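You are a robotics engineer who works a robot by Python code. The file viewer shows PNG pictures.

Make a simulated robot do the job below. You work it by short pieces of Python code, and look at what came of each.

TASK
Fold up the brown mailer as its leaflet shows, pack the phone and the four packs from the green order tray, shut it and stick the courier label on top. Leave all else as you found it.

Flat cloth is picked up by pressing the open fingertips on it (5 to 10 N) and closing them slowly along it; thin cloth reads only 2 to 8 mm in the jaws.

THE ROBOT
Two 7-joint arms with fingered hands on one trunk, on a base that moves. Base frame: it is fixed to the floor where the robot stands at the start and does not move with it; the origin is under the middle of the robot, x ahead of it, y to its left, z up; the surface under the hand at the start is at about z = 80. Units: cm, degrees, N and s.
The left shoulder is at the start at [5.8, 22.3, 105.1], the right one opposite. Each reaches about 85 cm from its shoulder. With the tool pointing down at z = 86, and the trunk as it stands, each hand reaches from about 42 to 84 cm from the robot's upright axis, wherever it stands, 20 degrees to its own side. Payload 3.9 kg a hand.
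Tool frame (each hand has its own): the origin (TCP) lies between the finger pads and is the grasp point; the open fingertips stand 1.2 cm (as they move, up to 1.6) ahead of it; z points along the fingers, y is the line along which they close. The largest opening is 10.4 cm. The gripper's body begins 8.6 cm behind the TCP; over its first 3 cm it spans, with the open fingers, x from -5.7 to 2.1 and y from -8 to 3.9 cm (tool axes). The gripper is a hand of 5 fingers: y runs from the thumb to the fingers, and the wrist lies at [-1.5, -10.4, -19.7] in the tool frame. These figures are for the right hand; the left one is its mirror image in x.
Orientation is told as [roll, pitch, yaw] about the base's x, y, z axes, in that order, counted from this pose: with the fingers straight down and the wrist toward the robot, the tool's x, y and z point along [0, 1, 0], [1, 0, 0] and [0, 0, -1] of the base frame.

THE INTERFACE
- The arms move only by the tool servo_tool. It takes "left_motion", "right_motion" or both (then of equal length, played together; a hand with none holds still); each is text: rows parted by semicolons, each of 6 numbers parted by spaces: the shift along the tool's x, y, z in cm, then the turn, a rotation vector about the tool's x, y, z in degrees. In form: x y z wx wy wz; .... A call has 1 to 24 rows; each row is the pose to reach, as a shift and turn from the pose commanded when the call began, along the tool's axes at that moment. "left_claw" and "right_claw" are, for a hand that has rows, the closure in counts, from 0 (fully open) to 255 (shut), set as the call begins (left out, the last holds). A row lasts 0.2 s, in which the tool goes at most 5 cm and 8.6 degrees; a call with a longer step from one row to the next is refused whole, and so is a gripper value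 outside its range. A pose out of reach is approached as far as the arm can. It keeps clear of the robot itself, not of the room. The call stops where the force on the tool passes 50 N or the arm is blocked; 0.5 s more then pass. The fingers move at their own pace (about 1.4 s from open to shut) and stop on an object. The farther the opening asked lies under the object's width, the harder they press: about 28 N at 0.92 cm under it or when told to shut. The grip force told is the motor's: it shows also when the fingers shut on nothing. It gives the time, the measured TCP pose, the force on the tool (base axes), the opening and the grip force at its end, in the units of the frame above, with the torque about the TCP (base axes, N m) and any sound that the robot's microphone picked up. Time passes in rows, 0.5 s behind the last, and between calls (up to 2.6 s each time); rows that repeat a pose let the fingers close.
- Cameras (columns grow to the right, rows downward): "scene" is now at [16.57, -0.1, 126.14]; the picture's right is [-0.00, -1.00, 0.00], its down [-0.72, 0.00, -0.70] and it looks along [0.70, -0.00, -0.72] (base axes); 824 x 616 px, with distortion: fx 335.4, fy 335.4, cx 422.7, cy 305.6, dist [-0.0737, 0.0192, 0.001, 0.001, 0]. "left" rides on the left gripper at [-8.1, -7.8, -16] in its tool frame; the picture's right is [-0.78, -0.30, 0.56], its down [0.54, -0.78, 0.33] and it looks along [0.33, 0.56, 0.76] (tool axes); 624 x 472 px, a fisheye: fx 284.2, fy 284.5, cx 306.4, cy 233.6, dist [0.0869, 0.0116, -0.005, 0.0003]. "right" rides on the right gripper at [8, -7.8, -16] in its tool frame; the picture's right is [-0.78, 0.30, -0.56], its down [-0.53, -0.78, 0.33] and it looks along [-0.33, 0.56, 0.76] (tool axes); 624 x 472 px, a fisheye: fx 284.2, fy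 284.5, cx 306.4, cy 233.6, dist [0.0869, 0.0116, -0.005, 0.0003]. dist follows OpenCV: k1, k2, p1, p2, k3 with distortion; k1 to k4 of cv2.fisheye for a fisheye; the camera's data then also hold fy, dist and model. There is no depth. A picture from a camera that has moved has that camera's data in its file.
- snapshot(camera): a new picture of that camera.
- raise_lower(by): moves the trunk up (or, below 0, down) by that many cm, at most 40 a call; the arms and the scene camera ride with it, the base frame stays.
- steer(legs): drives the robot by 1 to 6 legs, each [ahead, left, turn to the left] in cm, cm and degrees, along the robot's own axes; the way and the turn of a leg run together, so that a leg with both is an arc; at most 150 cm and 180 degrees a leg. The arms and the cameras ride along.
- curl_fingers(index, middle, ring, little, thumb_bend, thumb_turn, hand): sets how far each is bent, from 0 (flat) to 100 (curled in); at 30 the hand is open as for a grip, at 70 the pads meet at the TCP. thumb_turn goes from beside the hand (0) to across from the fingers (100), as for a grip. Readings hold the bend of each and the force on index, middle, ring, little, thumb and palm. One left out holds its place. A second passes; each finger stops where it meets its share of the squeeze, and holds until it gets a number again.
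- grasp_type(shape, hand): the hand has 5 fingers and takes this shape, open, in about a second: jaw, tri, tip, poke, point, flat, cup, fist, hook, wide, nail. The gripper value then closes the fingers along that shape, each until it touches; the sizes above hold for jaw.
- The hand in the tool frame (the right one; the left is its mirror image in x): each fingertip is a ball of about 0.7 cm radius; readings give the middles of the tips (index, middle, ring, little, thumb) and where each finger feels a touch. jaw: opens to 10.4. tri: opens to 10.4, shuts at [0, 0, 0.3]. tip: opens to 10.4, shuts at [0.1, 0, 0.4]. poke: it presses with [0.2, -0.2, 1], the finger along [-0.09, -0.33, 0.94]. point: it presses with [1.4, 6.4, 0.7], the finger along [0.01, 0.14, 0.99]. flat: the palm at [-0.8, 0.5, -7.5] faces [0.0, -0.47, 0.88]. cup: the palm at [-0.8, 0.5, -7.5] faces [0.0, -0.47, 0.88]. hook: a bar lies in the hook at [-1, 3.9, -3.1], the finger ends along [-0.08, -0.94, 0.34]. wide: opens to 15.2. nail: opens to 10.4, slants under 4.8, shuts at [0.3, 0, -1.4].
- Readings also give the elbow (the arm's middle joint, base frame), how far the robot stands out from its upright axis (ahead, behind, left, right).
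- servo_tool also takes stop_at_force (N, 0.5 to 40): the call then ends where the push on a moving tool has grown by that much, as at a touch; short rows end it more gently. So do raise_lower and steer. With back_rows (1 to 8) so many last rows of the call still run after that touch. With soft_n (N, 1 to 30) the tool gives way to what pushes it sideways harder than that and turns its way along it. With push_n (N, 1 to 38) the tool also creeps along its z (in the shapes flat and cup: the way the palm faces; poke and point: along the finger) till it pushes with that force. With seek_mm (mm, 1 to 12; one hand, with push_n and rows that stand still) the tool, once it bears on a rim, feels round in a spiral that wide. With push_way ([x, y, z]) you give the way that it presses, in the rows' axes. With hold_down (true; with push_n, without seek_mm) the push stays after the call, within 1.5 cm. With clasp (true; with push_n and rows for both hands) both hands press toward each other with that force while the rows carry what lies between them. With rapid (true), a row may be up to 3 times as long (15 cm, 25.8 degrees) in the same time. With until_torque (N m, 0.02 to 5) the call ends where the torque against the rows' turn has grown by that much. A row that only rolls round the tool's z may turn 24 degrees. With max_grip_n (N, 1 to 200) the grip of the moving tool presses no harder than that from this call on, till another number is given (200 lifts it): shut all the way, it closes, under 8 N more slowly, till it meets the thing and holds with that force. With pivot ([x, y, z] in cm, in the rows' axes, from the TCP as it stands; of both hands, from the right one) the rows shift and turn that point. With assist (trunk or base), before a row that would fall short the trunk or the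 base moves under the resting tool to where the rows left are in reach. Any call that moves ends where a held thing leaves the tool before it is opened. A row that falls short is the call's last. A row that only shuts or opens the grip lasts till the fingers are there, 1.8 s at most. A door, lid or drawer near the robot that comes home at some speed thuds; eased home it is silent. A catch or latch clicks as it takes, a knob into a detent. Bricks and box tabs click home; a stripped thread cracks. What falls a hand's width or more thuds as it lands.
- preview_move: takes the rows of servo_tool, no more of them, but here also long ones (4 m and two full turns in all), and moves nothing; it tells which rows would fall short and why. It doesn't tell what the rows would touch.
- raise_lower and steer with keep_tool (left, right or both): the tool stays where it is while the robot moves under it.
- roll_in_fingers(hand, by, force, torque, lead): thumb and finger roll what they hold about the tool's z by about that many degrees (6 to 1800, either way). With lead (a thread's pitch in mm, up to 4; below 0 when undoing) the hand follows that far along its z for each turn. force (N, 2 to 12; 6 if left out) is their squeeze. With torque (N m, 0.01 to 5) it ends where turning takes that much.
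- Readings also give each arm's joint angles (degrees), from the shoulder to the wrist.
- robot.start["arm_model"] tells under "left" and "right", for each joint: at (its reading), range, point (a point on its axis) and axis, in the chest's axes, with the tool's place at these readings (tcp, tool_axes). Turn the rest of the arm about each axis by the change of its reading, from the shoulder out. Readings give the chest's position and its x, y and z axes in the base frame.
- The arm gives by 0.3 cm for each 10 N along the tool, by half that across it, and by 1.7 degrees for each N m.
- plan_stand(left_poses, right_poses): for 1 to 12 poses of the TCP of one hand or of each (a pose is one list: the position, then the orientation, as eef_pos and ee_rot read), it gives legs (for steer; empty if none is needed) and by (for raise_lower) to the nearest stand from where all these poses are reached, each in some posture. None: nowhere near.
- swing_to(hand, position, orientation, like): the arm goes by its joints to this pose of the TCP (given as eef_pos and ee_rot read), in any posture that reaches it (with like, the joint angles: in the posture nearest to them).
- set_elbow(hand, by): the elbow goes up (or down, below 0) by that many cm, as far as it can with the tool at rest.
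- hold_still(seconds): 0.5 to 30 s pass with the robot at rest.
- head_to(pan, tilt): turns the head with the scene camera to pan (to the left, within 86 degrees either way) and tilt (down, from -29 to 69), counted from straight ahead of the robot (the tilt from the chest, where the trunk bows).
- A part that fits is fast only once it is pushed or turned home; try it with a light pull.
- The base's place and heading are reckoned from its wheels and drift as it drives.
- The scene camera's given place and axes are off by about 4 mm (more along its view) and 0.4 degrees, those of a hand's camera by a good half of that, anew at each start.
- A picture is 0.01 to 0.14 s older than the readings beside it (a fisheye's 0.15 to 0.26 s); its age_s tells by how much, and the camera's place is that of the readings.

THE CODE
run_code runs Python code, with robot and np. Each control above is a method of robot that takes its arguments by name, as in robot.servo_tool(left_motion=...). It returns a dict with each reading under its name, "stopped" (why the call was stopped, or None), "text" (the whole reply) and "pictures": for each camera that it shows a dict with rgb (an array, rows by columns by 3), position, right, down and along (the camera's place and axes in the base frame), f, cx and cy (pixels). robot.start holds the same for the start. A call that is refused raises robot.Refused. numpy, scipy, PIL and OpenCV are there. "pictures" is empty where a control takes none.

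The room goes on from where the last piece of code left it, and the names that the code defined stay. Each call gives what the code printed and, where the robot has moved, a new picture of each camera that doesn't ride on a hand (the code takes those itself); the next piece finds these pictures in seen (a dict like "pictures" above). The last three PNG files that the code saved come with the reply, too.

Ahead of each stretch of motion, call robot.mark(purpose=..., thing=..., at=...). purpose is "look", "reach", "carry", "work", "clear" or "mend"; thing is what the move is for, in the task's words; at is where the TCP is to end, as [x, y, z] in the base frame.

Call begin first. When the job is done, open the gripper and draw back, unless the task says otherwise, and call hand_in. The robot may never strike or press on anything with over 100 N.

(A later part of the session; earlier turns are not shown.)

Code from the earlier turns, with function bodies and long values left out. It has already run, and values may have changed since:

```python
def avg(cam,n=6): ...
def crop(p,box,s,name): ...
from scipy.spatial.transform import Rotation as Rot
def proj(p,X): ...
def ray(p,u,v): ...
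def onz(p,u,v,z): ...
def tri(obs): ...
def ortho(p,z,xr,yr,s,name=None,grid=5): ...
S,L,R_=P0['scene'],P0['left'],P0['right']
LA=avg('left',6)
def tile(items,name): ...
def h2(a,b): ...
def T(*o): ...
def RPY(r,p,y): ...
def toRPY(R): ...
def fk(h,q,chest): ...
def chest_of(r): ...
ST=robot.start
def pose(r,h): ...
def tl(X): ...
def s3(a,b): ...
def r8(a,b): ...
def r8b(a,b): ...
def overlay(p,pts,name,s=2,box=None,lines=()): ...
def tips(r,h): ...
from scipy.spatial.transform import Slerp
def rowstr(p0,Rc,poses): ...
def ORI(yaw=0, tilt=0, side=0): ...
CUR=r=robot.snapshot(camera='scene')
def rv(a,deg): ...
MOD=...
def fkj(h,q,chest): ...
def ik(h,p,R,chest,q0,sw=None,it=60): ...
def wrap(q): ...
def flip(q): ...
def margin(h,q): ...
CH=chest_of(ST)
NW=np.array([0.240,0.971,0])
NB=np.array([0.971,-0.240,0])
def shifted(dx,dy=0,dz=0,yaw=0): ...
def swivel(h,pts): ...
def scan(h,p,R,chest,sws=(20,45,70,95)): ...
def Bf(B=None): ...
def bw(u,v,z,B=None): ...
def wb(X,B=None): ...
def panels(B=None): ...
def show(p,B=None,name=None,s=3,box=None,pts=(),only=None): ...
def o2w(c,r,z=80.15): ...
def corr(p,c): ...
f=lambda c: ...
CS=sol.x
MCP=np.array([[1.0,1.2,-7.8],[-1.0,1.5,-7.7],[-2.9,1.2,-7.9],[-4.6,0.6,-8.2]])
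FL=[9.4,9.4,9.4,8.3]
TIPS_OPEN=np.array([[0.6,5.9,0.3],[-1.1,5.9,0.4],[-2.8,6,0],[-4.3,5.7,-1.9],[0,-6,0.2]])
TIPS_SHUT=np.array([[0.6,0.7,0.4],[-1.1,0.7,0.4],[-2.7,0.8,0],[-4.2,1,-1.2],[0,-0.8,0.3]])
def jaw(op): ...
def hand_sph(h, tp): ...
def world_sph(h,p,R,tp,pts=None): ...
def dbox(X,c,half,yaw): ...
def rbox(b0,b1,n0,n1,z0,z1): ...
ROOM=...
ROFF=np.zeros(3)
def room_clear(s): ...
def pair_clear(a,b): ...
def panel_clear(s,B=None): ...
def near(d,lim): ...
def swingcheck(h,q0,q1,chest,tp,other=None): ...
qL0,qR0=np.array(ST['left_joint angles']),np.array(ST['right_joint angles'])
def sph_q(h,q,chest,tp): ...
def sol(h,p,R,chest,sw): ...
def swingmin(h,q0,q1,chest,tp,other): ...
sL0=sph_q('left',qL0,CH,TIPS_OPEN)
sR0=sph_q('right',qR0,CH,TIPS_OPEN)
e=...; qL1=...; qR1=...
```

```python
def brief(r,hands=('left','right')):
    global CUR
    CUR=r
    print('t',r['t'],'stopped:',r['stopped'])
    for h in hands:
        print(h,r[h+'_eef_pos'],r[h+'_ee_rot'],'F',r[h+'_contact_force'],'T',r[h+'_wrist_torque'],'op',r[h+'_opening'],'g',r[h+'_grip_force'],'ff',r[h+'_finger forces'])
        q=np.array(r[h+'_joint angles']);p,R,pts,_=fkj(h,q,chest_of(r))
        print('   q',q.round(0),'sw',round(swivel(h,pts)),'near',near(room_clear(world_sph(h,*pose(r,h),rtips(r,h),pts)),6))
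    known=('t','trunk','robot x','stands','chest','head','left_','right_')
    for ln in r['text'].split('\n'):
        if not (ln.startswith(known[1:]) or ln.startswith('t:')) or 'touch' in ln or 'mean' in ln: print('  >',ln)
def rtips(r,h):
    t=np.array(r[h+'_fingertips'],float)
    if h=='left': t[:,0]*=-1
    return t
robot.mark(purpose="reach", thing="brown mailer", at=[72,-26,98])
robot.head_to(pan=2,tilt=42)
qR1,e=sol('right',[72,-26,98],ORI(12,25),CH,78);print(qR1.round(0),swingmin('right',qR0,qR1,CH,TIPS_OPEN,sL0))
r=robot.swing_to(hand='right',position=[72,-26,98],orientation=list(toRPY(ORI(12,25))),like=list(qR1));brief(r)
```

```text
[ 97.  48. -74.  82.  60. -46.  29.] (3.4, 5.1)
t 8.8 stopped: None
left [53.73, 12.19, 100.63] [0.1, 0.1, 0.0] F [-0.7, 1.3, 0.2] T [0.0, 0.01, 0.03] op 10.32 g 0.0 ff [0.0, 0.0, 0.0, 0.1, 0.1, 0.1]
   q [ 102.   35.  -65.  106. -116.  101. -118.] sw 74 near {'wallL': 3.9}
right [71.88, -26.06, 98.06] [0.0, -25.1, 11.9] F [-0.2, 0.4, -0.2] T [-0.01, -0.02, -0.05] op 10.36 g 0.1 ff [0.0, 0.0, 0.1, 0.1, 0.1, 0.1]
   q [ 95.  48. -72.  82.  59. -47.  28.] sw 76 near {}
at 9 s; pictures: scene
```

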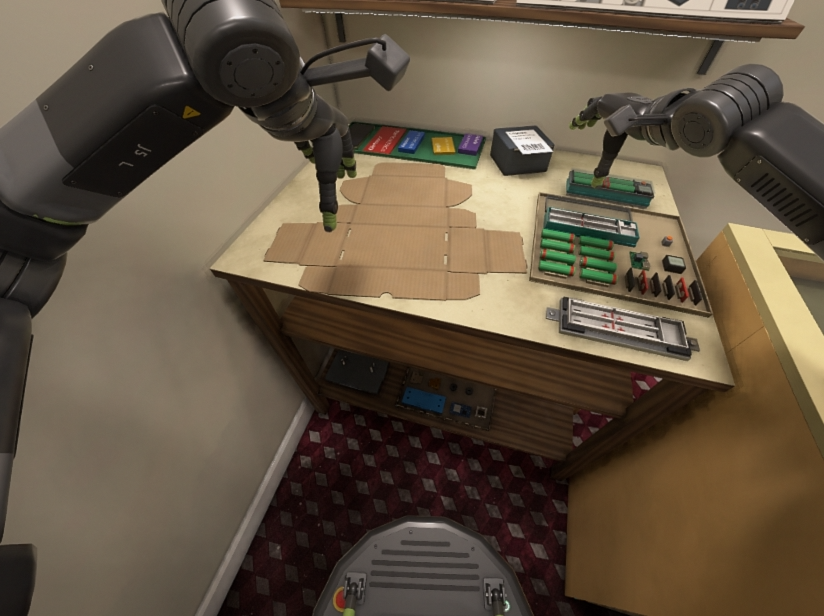

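```python
def pic(cam,n=3):
    p=avg(cam,n)
    return corr(p,CS) if cam=='scene' else p
R1=pic('right');S1=pic('scene')
qL1,e=sol('left',[53,12,92],ORI(-10,12),CH,38)
print(swingmin('left',qL0,qL1,CH,TIPS_OPEN,sph_q('right',np.array(CUR['right_joint angles']),CH,TIPS_OPEN)))
robot.mark(purpose="reach", thing="brown mailer", at=[53,12,92])
r=robot.swing_to(hand='left',position=[53,12,92],orientation=list(toRPY(ORI(-10,12))),like=list(qL1));brief(r)
L1=pic('left')
show(L1,None,'a.png',2);show(R1,None,'b.png',2)
```

```text
(3.8, 9.4)
t 11.6 stopped: stopped (left hand): the arm was blocked; the commanded pose is now the measured one
left [44.06, 3.95, 115.8] [-140.3, 47.7, -51.4] F [0.4, -0.5, 0.0] T [0.02, -0.03, 0.03] op 10.4 g 0.1 ff [0.0, 0.0, 0.1, 0.0, 0.0, 0.0]
   q [ 87.  58. -59. 118. -38.  32. -70.] sw 73 near {'wallL': -3.2}
right [71.94, -26.0, 98.01] [0.0, -25.1, 11.9] F [-0.2, -0.5, 0.2] T [-0.02, 0.01, 0.0] op 10.36 g 0.1 ff [0.0, 0.1, 0.0, 0.0, 0.0, 0.1]
   q [ 96.  48. -72.  82.  59. -48.  28.] sw 76 near {}
  > the left forearm leant on something, up to 17 N
  > stops so far: 1
  > stopped (left hand): the arm was blocked; the commanded pose is now the measured one
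at 12 s; pictures: scene, a.png, b.png
```

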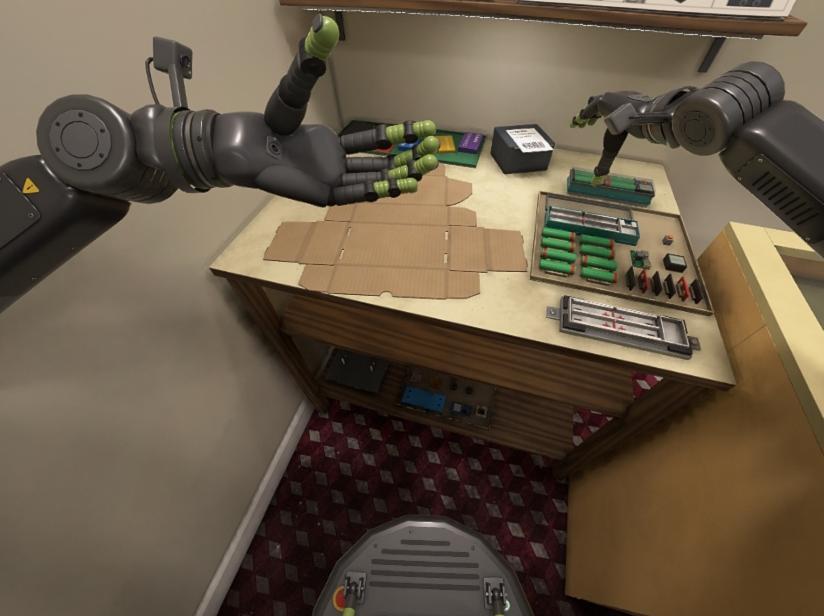

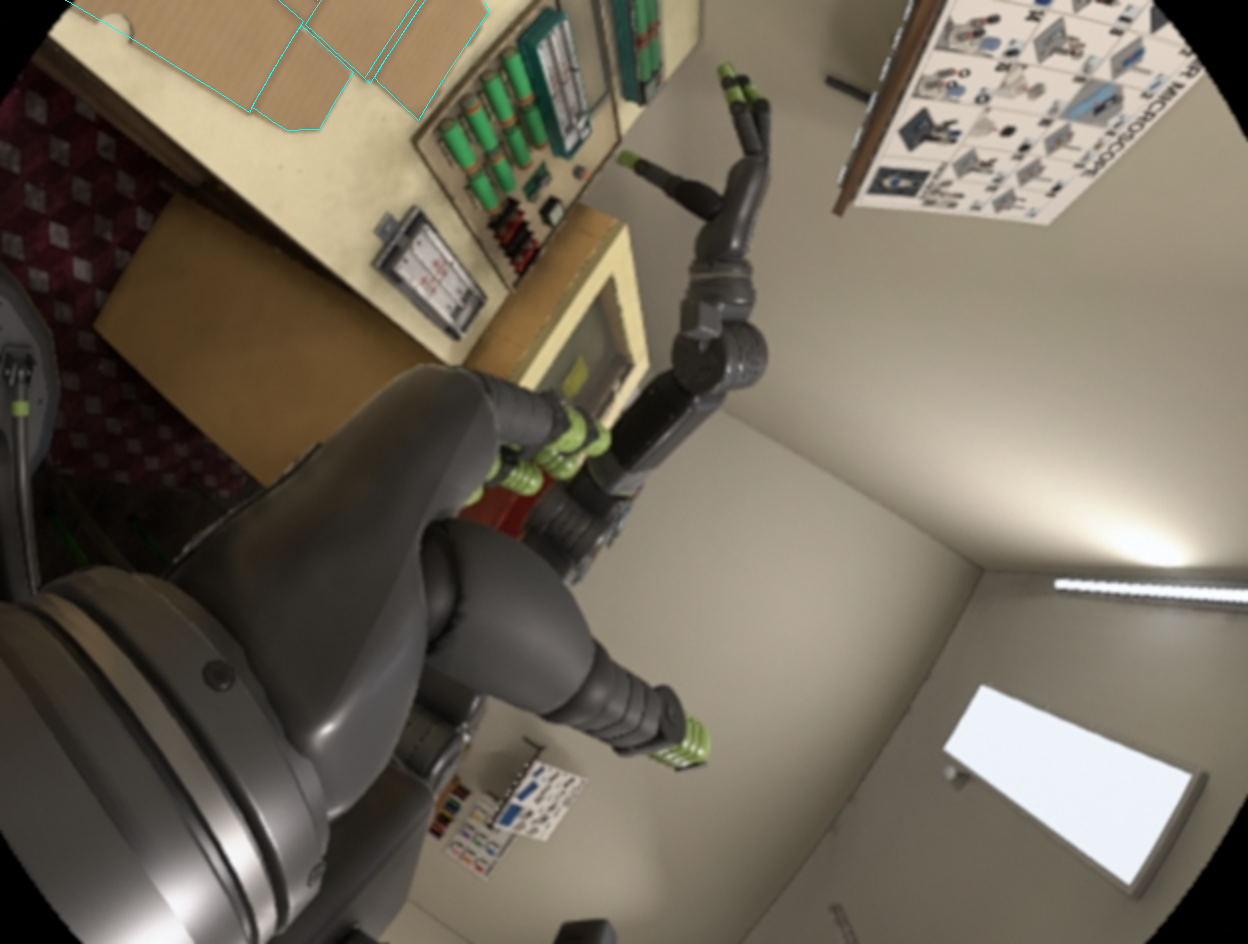

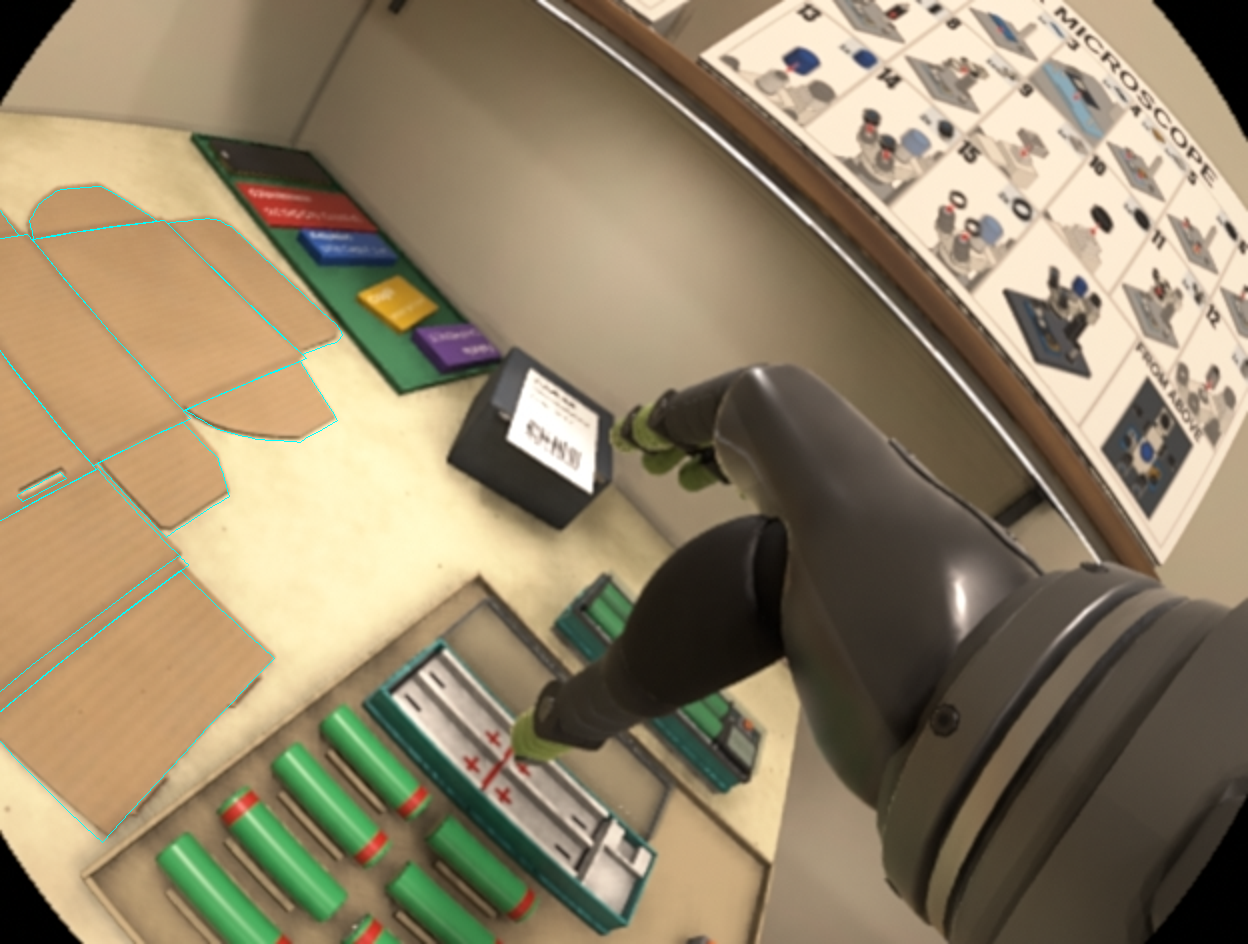

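```python
qn=np.array(CUR['left_joint angles']);CHn=chest_of(CUR);print(CUR['left_elbow'],CHn[0],np.array(CUR['left_elbow'])@NW)
def dev(h,q0,q1,chest):
    P=np.array([fkj(h,np.array(q0)*(1-t)+np.array(q1)*t,chest)[0] for t in np.linspace(0,1,21)]);a,b=P[0],P[-1];e=b-a
    t=np.clip((P-a)@e/(e@e),0,1);return np.linalg.norm(P-a-t[:,None]*e,axis=1).max().round(1),(min(a[2],b[2])-P[:,2].min()).round(1)
sR=sph_q('right',np.array(CUR['right_joint angles']),CHn,TIPS_OPEN)
print('direct',dev('left',qn,qL1,CHn),'orig',dev('left',qL0,qL1,CHn))
qm=np.array([66,30,-38,118,5,-45,-5.]);print(dev('left',qn,qm,CHn),dev('left',qm,qL1,CHn))
swingcheck('left',qn,qm,CHn,TIPS_OPEN,sR);swingcheck('left',qm,qL1,CHn,TIPS_OPEN,sR)
# side view of the hand for the model
Sx=pic('scene');SIDE=(Sx,dict(CUR))
crop(Sx,(130,0,460,220),5,'a.png')
```

```text
[24.65, 48.97, 101.88] [  2.24  -0.12 105.73] 53.465869999999995
direct (np.float64(17.7), np.float64(0.0)) orig (np.float64(34.0), np.float64(0.0))
(np.float64(9.4), np.float64(0.0)) (np.float64(3.0), np.float64(0.0))
0.0 [ 44.   4. 116.] {'wallL': -3.2} 20.1
0.12 [ 46.   4. 120.] {'wallL': -2.4} 19.3
0.25 [ 48.   4. 122.] {'wallL': -1.5} 19.6
0.38 [ 51.   5. 124.] {'wallL': -0.5} 20.6
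0.5 [ 54.   6. 124.] {'wallL': 0.7} 21.6
0.62 [ 56.   8. 123.] {'wallL': 1.9} 22.6
0.75 [ 59.   9. 120.] {'wallL': 3.3} 23.1
0.88 [ 61.   9. 117.] {'wallL': 4.8} 23.3
1.0 [ 62.   9. 113.] {'wallL': 6.3} 23.3
0.0 [ 62.   9. 113.] {'wallL': 6.3} 23.3
0.12 [ 62.  10. 110.] {'wallL': 6.8} 23.9
0.25 [ 62.  10. 107.] {'wallL': 7.2} 24.5
0.38 [ 61.  10. 104.] {'wallL': 7.6} 25.2
0.5 [ 60.  11. 102.] {} 25.8
0.62 [59. 11. 99.] {} 26.5
0.75 [57. 11. 96.] {} 26.3
0.88 [55. 12. 94.] {} 26.1
1.0 [53. 12. 92.] {} 26.0
at 12 s; pictures: a.png
```

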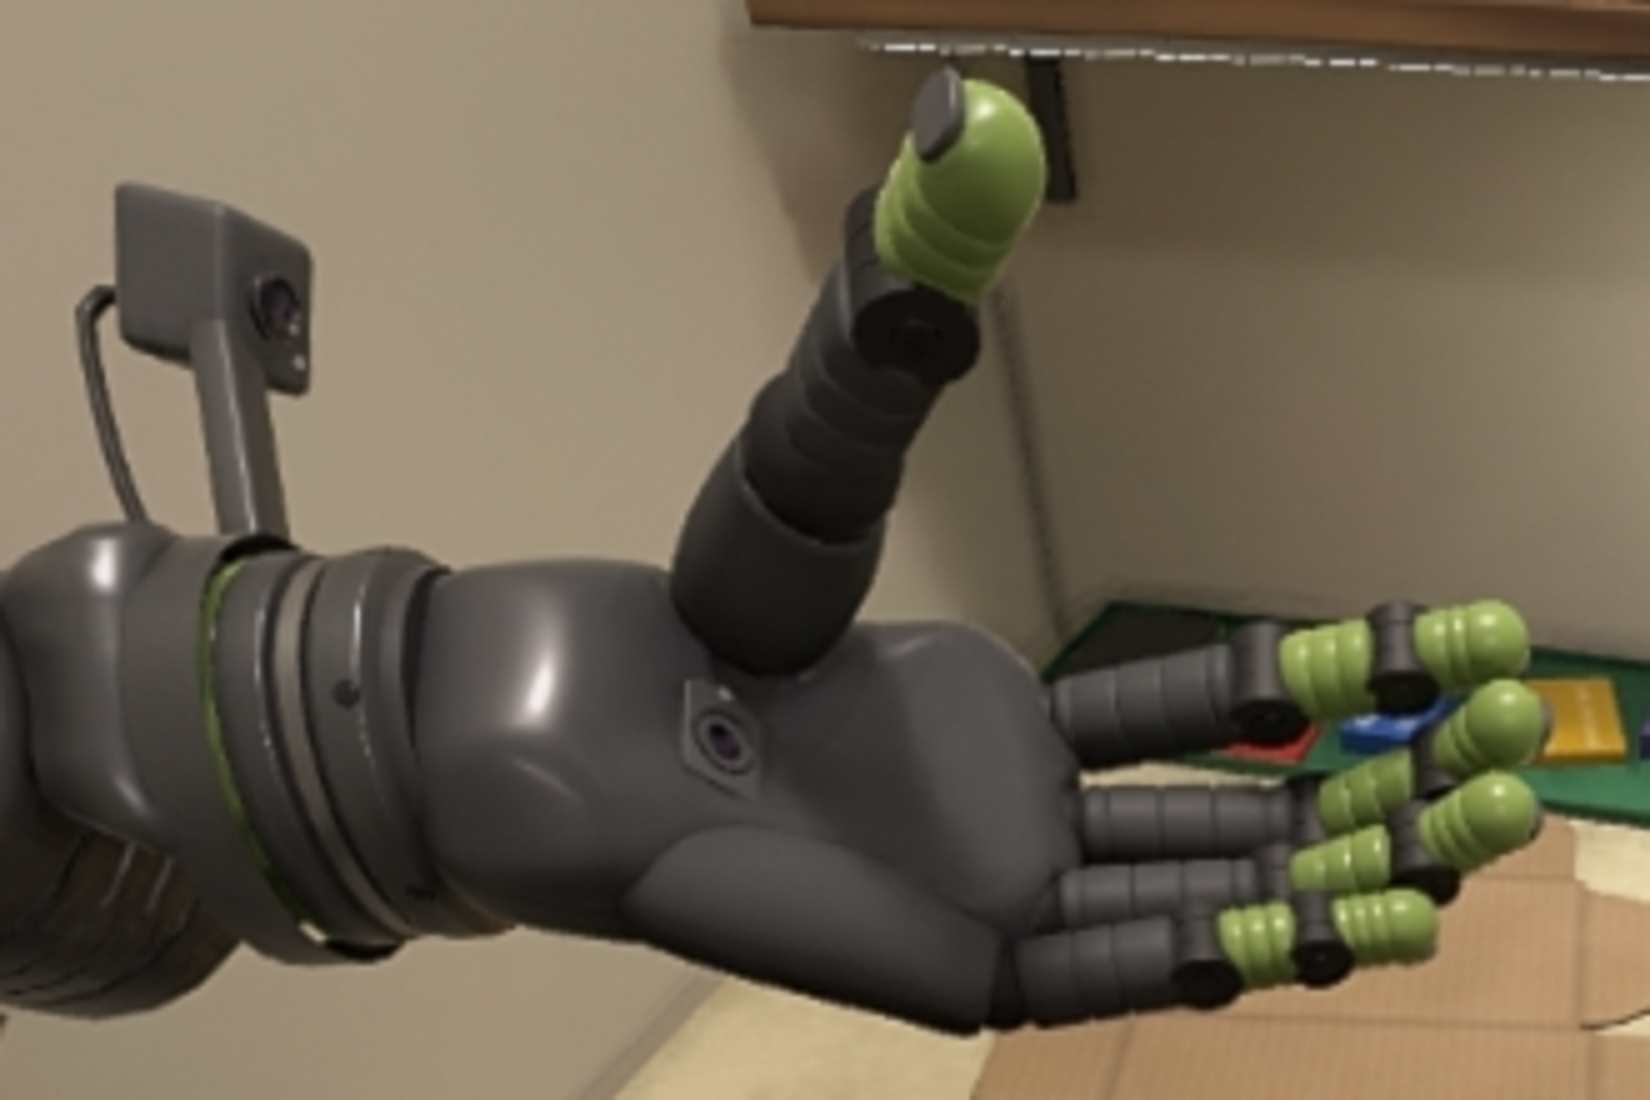

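```python
pm,Rm,_,_=fkj('left',qm,CHn)
robot.mark(purpose="mend", thing="brown mailer", at=[53,12,92])
r=robot.swing_to(hand='left',position=list(pm),orientation=list(toRPY(Rm)),like=list(qm));brief(r,['left'])
if r['stopped'] is None and r['left_joint angles'][5]<-20:
    robot.mark(purpose="reach", thing="brown mailer", at=[53,12,92])
    r=robot.swing_to(hand='left',position=[53,12,92],orientation=list(toRPY(ORI(-10,12))),like=list(qL1));brief(r)
```

```text
t 15.7 stopped: None
left [62.08, 8.84, 112.65] [80.6, -39.2, -79.9] F [-0.1, 0.7, 0.1] T [-0.03, -0.01, -0.03] op 10.4 g 0.0 ff [0.1, 0.0, 0.1, 0.0, 0.1, 0.0]
   q [ 122.   45. -106.  118.  -15.  -51.   62.] sw 103 near {'wallL': 0.5}
  > the left forearm leant on something, up to 5 N
  > stops so far: 1
t 18.1 stopped: None
left [52.88, 11.94, 91.97] [0.0, -11.9, -10.1] F [-0.6, -0.5, 0.6] T [-0.03, 0.02, -0.01] op 10.4 g 0.1 ff [0.0, 0.0, 0.1, 0.0, 0.0, 0.0]
   q [ 75.  38. -51. 122.  41. -93.  53.] sw 61 near {'wallL': 2.9}
right [71.96, -25.98, 98.02] [0.0, -25.1, 11.9] F [0.2, 0.5, -0.5] T [0.0, -0.01, -0.03] op 10.36 g 0.2 ff [0.0, 0.0, 0.1, 0.1, 0.0, 0.1]
   q [ 96.  48. -71.  82.  59. -48.  28.] sw 76 near {}
  > stops so far: 1
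at 18 s; pictures: scene
```

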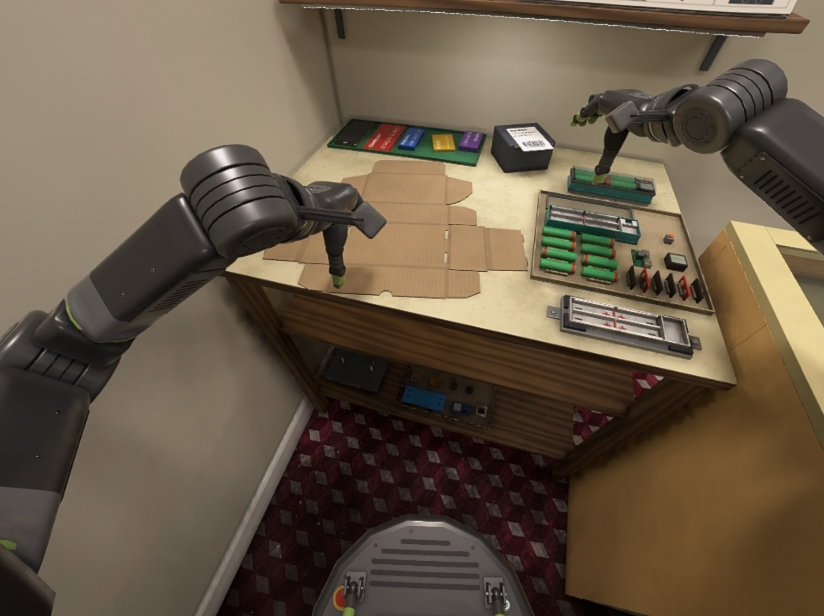

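```python
print(CUR['left_elbow'],CUR['robot x, y, heading'],CUR['chest position'])
robot.mark(purpose="reach", thing="brown mailer", at=[53,12,92])
r=robot.set_elbow(hand='left',by=-9);brief(r,['left']);print(r['left_elbow'])
qn=np.array(r['left_joint angles']);qr=np.array(r['right_joint angles'])
for t in (0,.5,1):
    C=shifted(16*t,-4*t,0,8*t);print(fkj('left',qn,C)[0].round(1),near(room_clear(sph_q('left',qn,C,TIPS_OPEN)),15),fkj('right',qr,C)[0].round(1),near(room_clear(sph_q('right',qr,C,TIPS_OPEN)),15))
L1=pic('left');show(L1,None,'a.png',2)
```

```text
[30.38, 41.3, 94.91] [-0.06, -0.07, 0.0] [2.12, -0.09, 105.49]
t 19.4 stopped: None
left [52.87, 11.94, 91.96] [0.1, -11.9, -10.1] F [0.5, -0.6, -1.1] T [-0.02, 0.01, 0.0] op 10.4 g 0.2 ff [0.0, 0.0, 0.0, 0.1, 0.0, 0.0]
   q [  59.   22.  -30.  122.   27. -105.   34.] sw 36 near {}
  > stops so far: 1
[30.39, 33.62, 86.0]
[52.8 12.  92.2] {'wallL': 10.3, 'table': 11.4} [ 71.8 -25.9  98.2] {'table': 14.7, 'cab': 6.7, 'batt': 11.2}
[59.8 13.7 92.2] {'wallL': 9.0, 'table': 10.0} [ 81.5 -22.8  98.2] {'table': 14.7, 'shelf': 9.2, 'cab': 6.8, 'batt': 11.2, 'jig': 13.9, 'printer': 14.8}
[66.6 15.2 92.2] {'wallL': 7.8, 'table': 10.0} [ 90.7 -19.6  98.2] {'wallB': 14.2, 'table': 14.7, 'shelf': 3.8, 'cab': 7.4, 'batt': 11.7, 'jig': 13.7, 'printer': 11.6}
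at 19 s; pictures: scene, a.png
```

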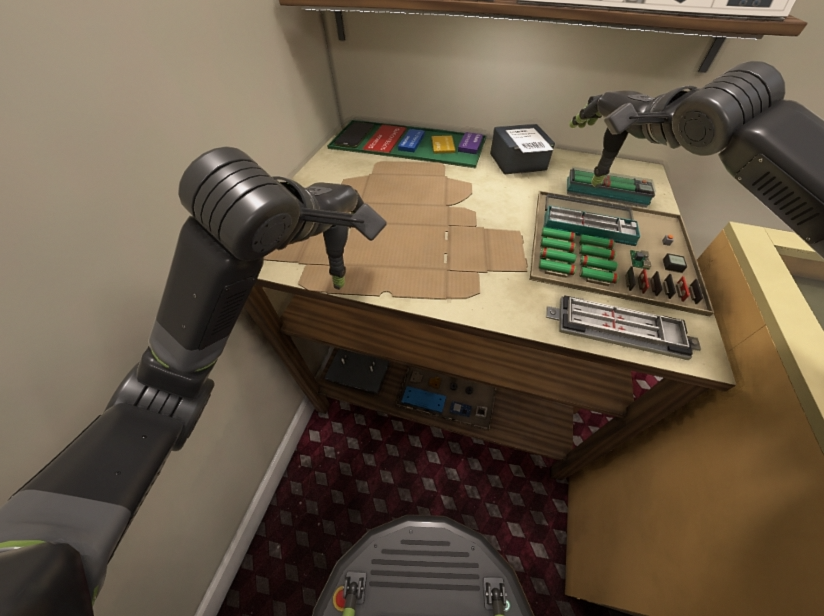

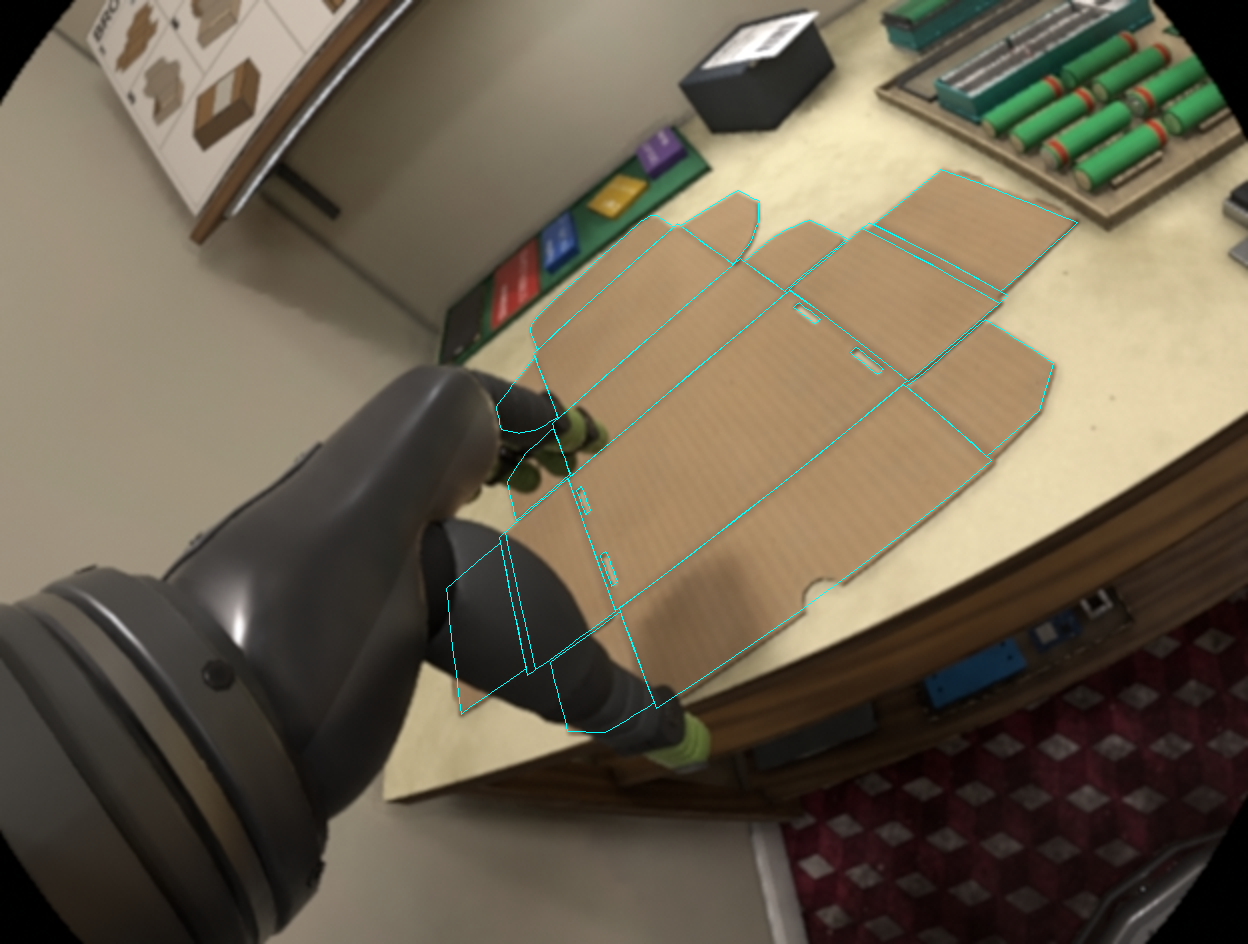

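```python
robot.mark(purpose="reach", thing="brown mailer", at=[66,15,92])
r=robot.steer(legs=[[15,-4.5,8]]);brief(r);print(r['robot x, y, heading'],r['chest position'],r['chest axes'])
L2=pic('left');R2=pic('right');S2=pic('scene')
show(L2,None,'a.png',2);show(R2,None,'b.png',2);show(S2,None,'c.png',2)
```

```text
t 21.5 stopped: None
left [65.83, 15.42, 92.04] [0.1, -12.0, -2.6] F [-1.0, 0.4, -0.4] T [-0.01, 0.0, -0.04] op 10.4 g 0.1 ff [0.1, 0.0, 0.1, 0.0, 0.0, 0.0]
   q [  59.   22.  -30.  122.   27. -105.   34.] sw 36 near {}
right [89.86, -19.68, 97.83] [0.1, -25.0, 19.6] F [-0.1, 0.0, 0.3] T [-0.01, 0.01, -0.01] op 10.36 g 0.0 ff [0.0, 0.0, 0.1, 0.0, 0.0, 0.0]
   q [ 96.  48. -71.  82.  59. -48.  28.] sw 76 near {'shelf': 4.6}
  > stops so far: 1
[14.88, -3.61, 7.6] [17.02, -3.12, 105.63] [[0.9768, 0.1313, -0.1691], [-0.1331, 0.9911, 0.0007], [0.1677, 0.0218, 0.9856]]
at 22 s; pictures: scene, a.png, b.png, c.png
```

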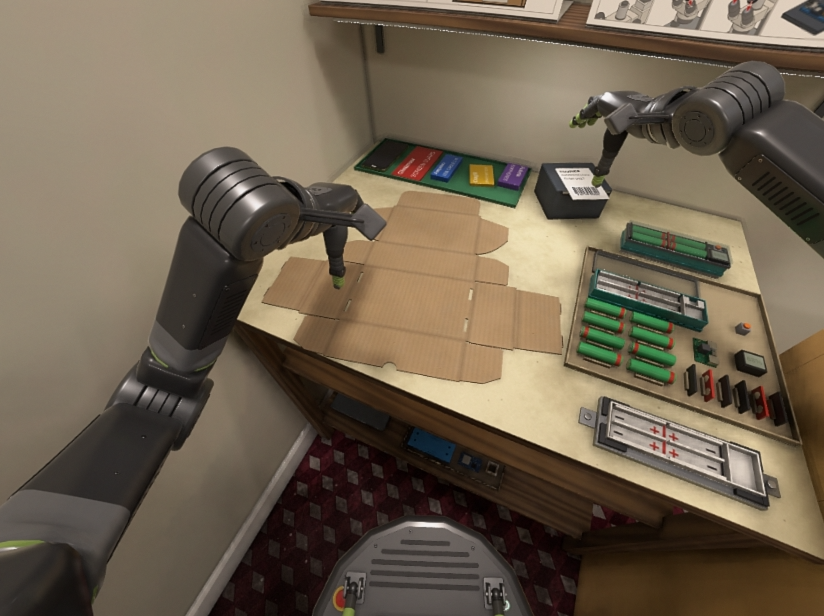

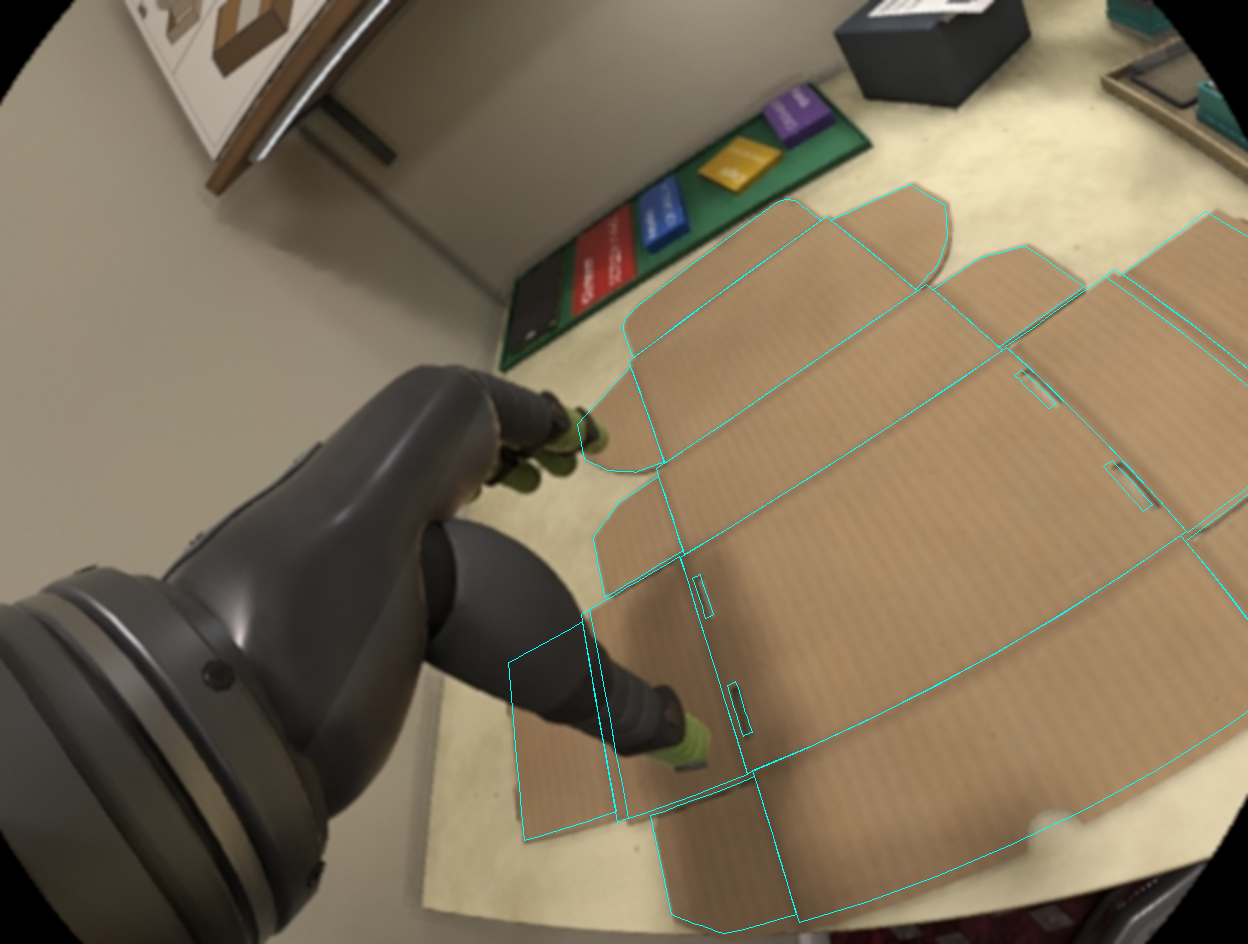

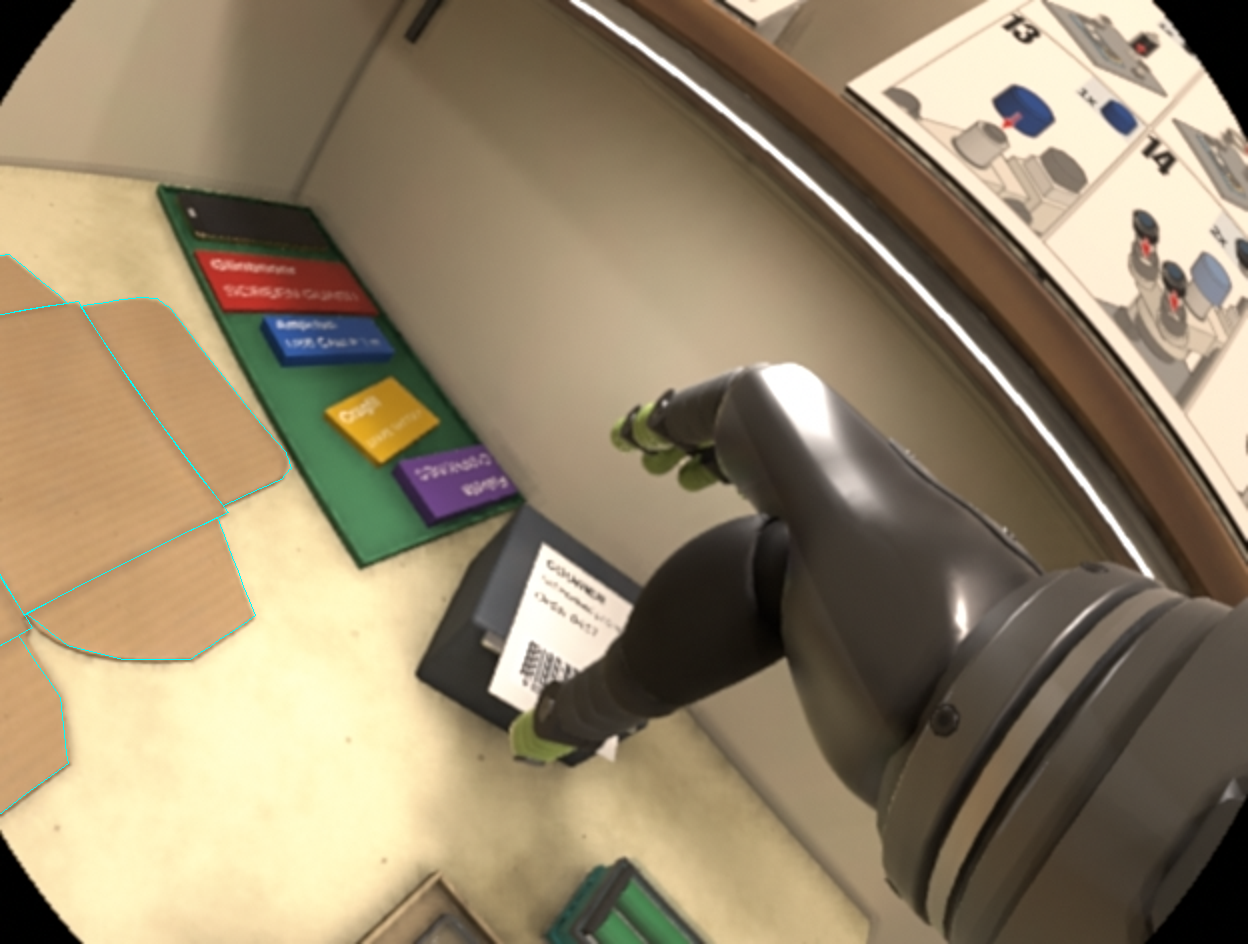

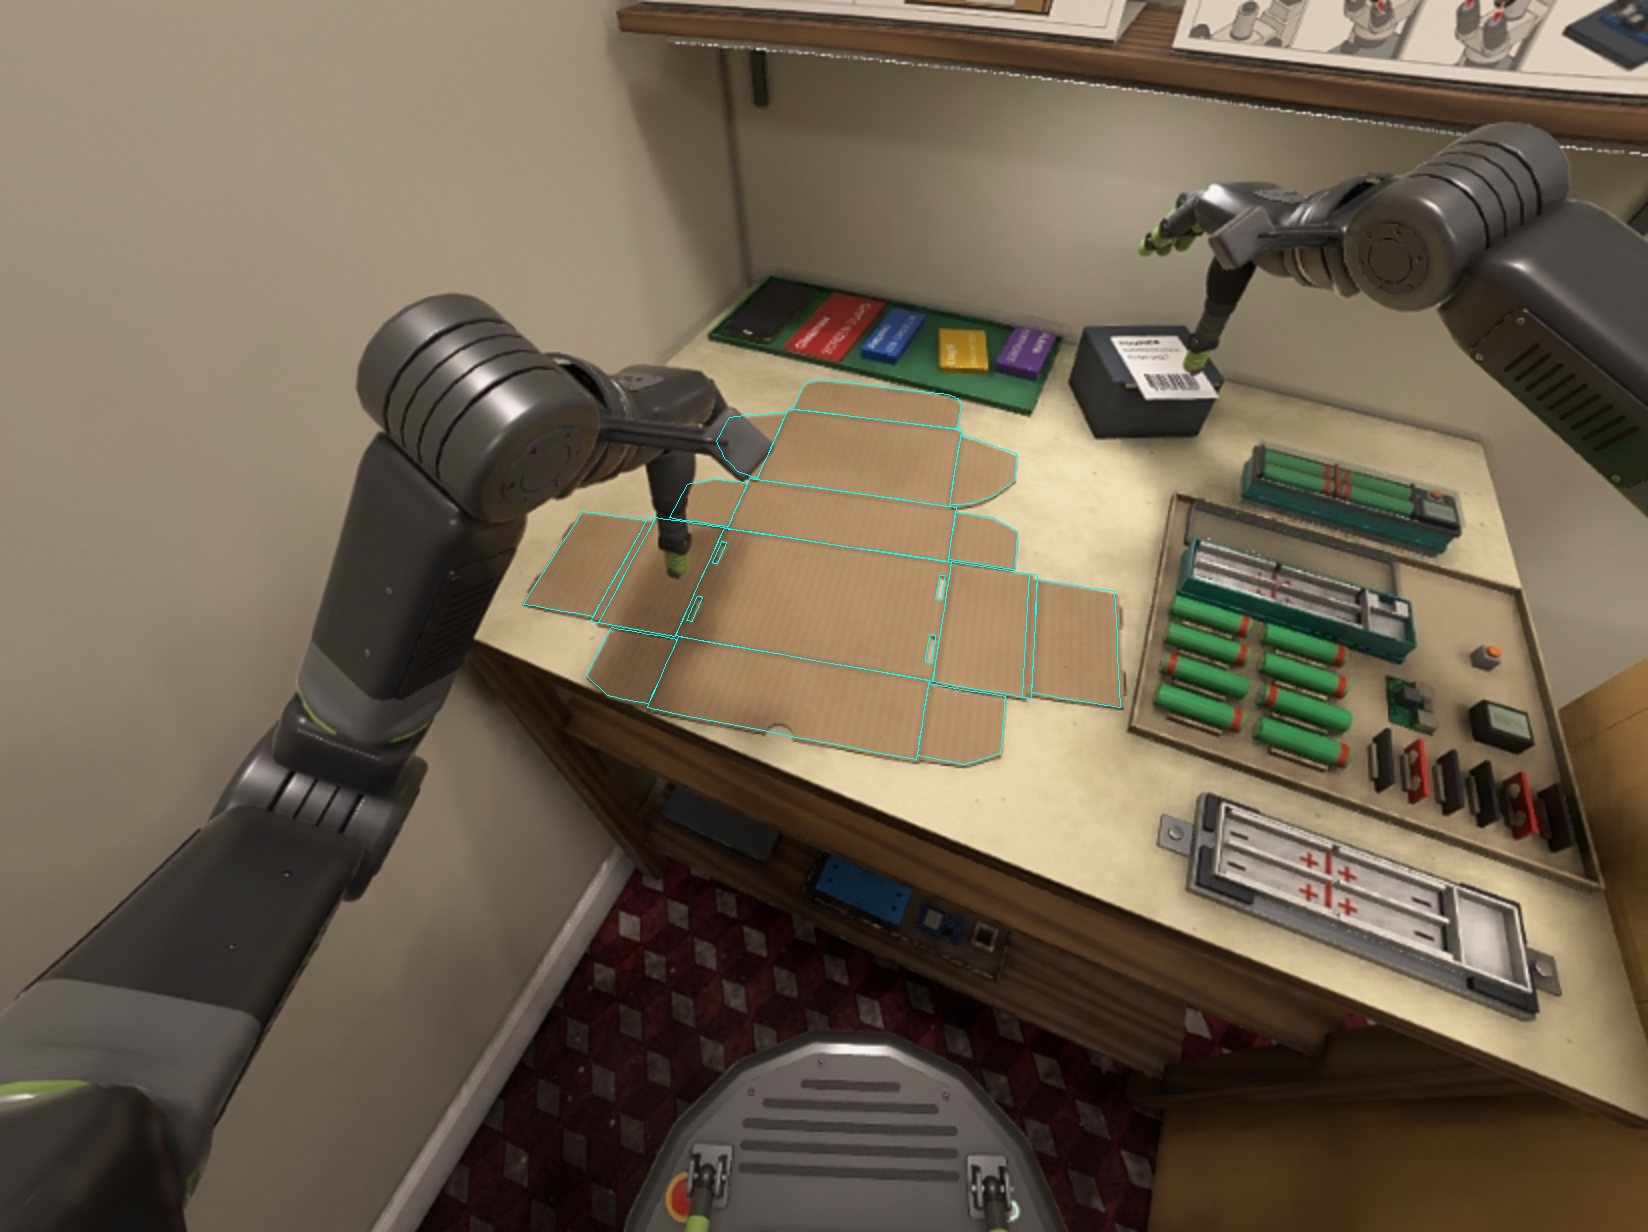

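```python
def path(start,wps,dl=3.0,da=6.0,n=None,ease=True,smooth=True):
    P=[np.array(start[0],float)]+[np.array(w[0],float) for w in wps];Rs=[start[1]]+[w[1] for w in wps]
    c=[max(np.linalg.norm(P[i+1]-P[i])/dl,Rot.from_matrix(Rs[i].T@Rs[i+1]).magnitude()*57.3/da,1e-3) for i in range(len(P)-1)]
    s=np.r_[0,np.cumsum(c)]
    if n is None: n=max(1,int(np.ceil(s[-1]*(1.2 if ease else 1))))
    t=np.arange(1,n+1)/n
    if ease and n>3: t=t-0.35*np.sin(2*np.pi*t)/(2*np.pi)
    t=np.clip(t*s[-1],0,s[-1]);sl=Slerp(s,Rot.from_matrix(Rs))
    if smooth and len(P)>2:
        from scipy.interpolate import PchipInterpolator
        X=PchipInterpolator(s,np.array(P))(t)
    else: X=np.stack([np.interp(t,s,np.array(P)[:,k]) for k in range(3)],1)
    return [(X[i],sl(t[i]).as_matrix()) for i in range(n)]
def tcp_for(pt,R,off): return np.array(pt,float)-R@np.array(off,float)
def check(left=None,right=None,tl=None,tr=None,B=None,lim=5,plim=1.0,step=1,verbose=True,chest=None):
    ch=chest or chest_of(CUR);n=len(left or right);q={h:np.array(CUR[h+'_joint angles']) for h in MOD}
    sw={h:swivel(h,fkj(h,q[h],chest_of(CUR))[2]) for h in MOD};tp={'left':rtips(CUR,'left') if tl is None else tl,'right':rtips(CUR,'right') if tr is None else tr}
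    seq={'left':left or [pose(CUR,'left')]*n,'right':right or [pose(CUR,'right')]*n}
    for i in range(n):
        s={};msg=''
        for h in MOD:
            q[h],e,pts=ik(h,seq[h][i][0],seq[h][i][1],ch,q[h],sw[h]);s[h]=world_sph(h,*seq[h][i],tp[h],pts)
            if (left if h=='left' else right):
                m=margin(h,q[h]);msg+=f" {h[0]}:{seq[h][i][0].round(1)} "+(f'IK{e:.1f} ' if e>.3 else '')+(f'J{m.argmin()+1}:{m.min():.0f} ' if m.min()<12 else '')+str(near(room_clear(s[h]),lim))+(str(near(panel_clear(s[h],B[i] if isinstance(B,list) else B),plim)) if plim else '')
        if i%step==0 or i==n-1: print(i,msg,'pair',round(pair_clear(s['left'],s['right']),1))
def go(left=None,right=None,prev=True,**kw):
    a={}
    if left and right:
        n=max(len(left),len(right));left=left+[left[-1]]*(n-len(left));right=right+[right[-1]]*(n-len(right))
    if left: a['left_motion']=rowstr(*pose(CUR,'left'),left)
    if right: a['right_motion']=rowstr(*pose(CUR,'right'),right)
    if prev:
        t=robot.preview_move(**a)['text']
        if 'short' in t: print('PREVIEW',t);raise RuntimeError('falls short')
    r=robot.servo_tool(**a,**kw);brief(r,[h for h,s in(('left',left),('right',right)) if s]);return r
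def prevw(left=None,right=None):
    a={}
    if left: a['left_motion']=rowstr(*pose(CUR,'left'),left)
    if right: a['right_motion']=rowstr(*pose(CUR,'right'),right)
    print(robot.preview_move(**a)['text'])
robot.mark(purpose="reach", thing="brown mailer lid", at=[92,3,88])
r=robot.grasp_type(shape='hook',hand='right');brief(r,['right']);print(r['right_fingertips'],r['right_bend'])
R3=pic('right');S3=pic('scene')
tile([(R3,(270,150,450,330),4),(S3,(540,60,700,200),5)],'a.png')
```

```text
t 23.1 stopped: None
right [89.91, -19.67, 97.78] [0.1, -25.0, 19.5] F [0.0, -0.2, 0.2] T [-0.05, -0.01, 0.02] op 4.01 g 0.1 ff [0.0, 0.1, 0.0, 0.0, 0.0, 0.0]
   q [ 96.  48. -72.  82.  59. -48.  28.] sw 76 near {'shelf': 4.3}
  > stops so far: 1
[[0.82, 3.44, -1.64], [-1.1, 3.83, -1.08], [-2.82, 3.39, -1.4], [-4.72, 2.39, -2.77], [4.95, 4.9, -4.32]] [58.0, 51.0, 54.0, 63.0, 76.0, 16.0]
at 23 s; pictures: scene, a.png
```

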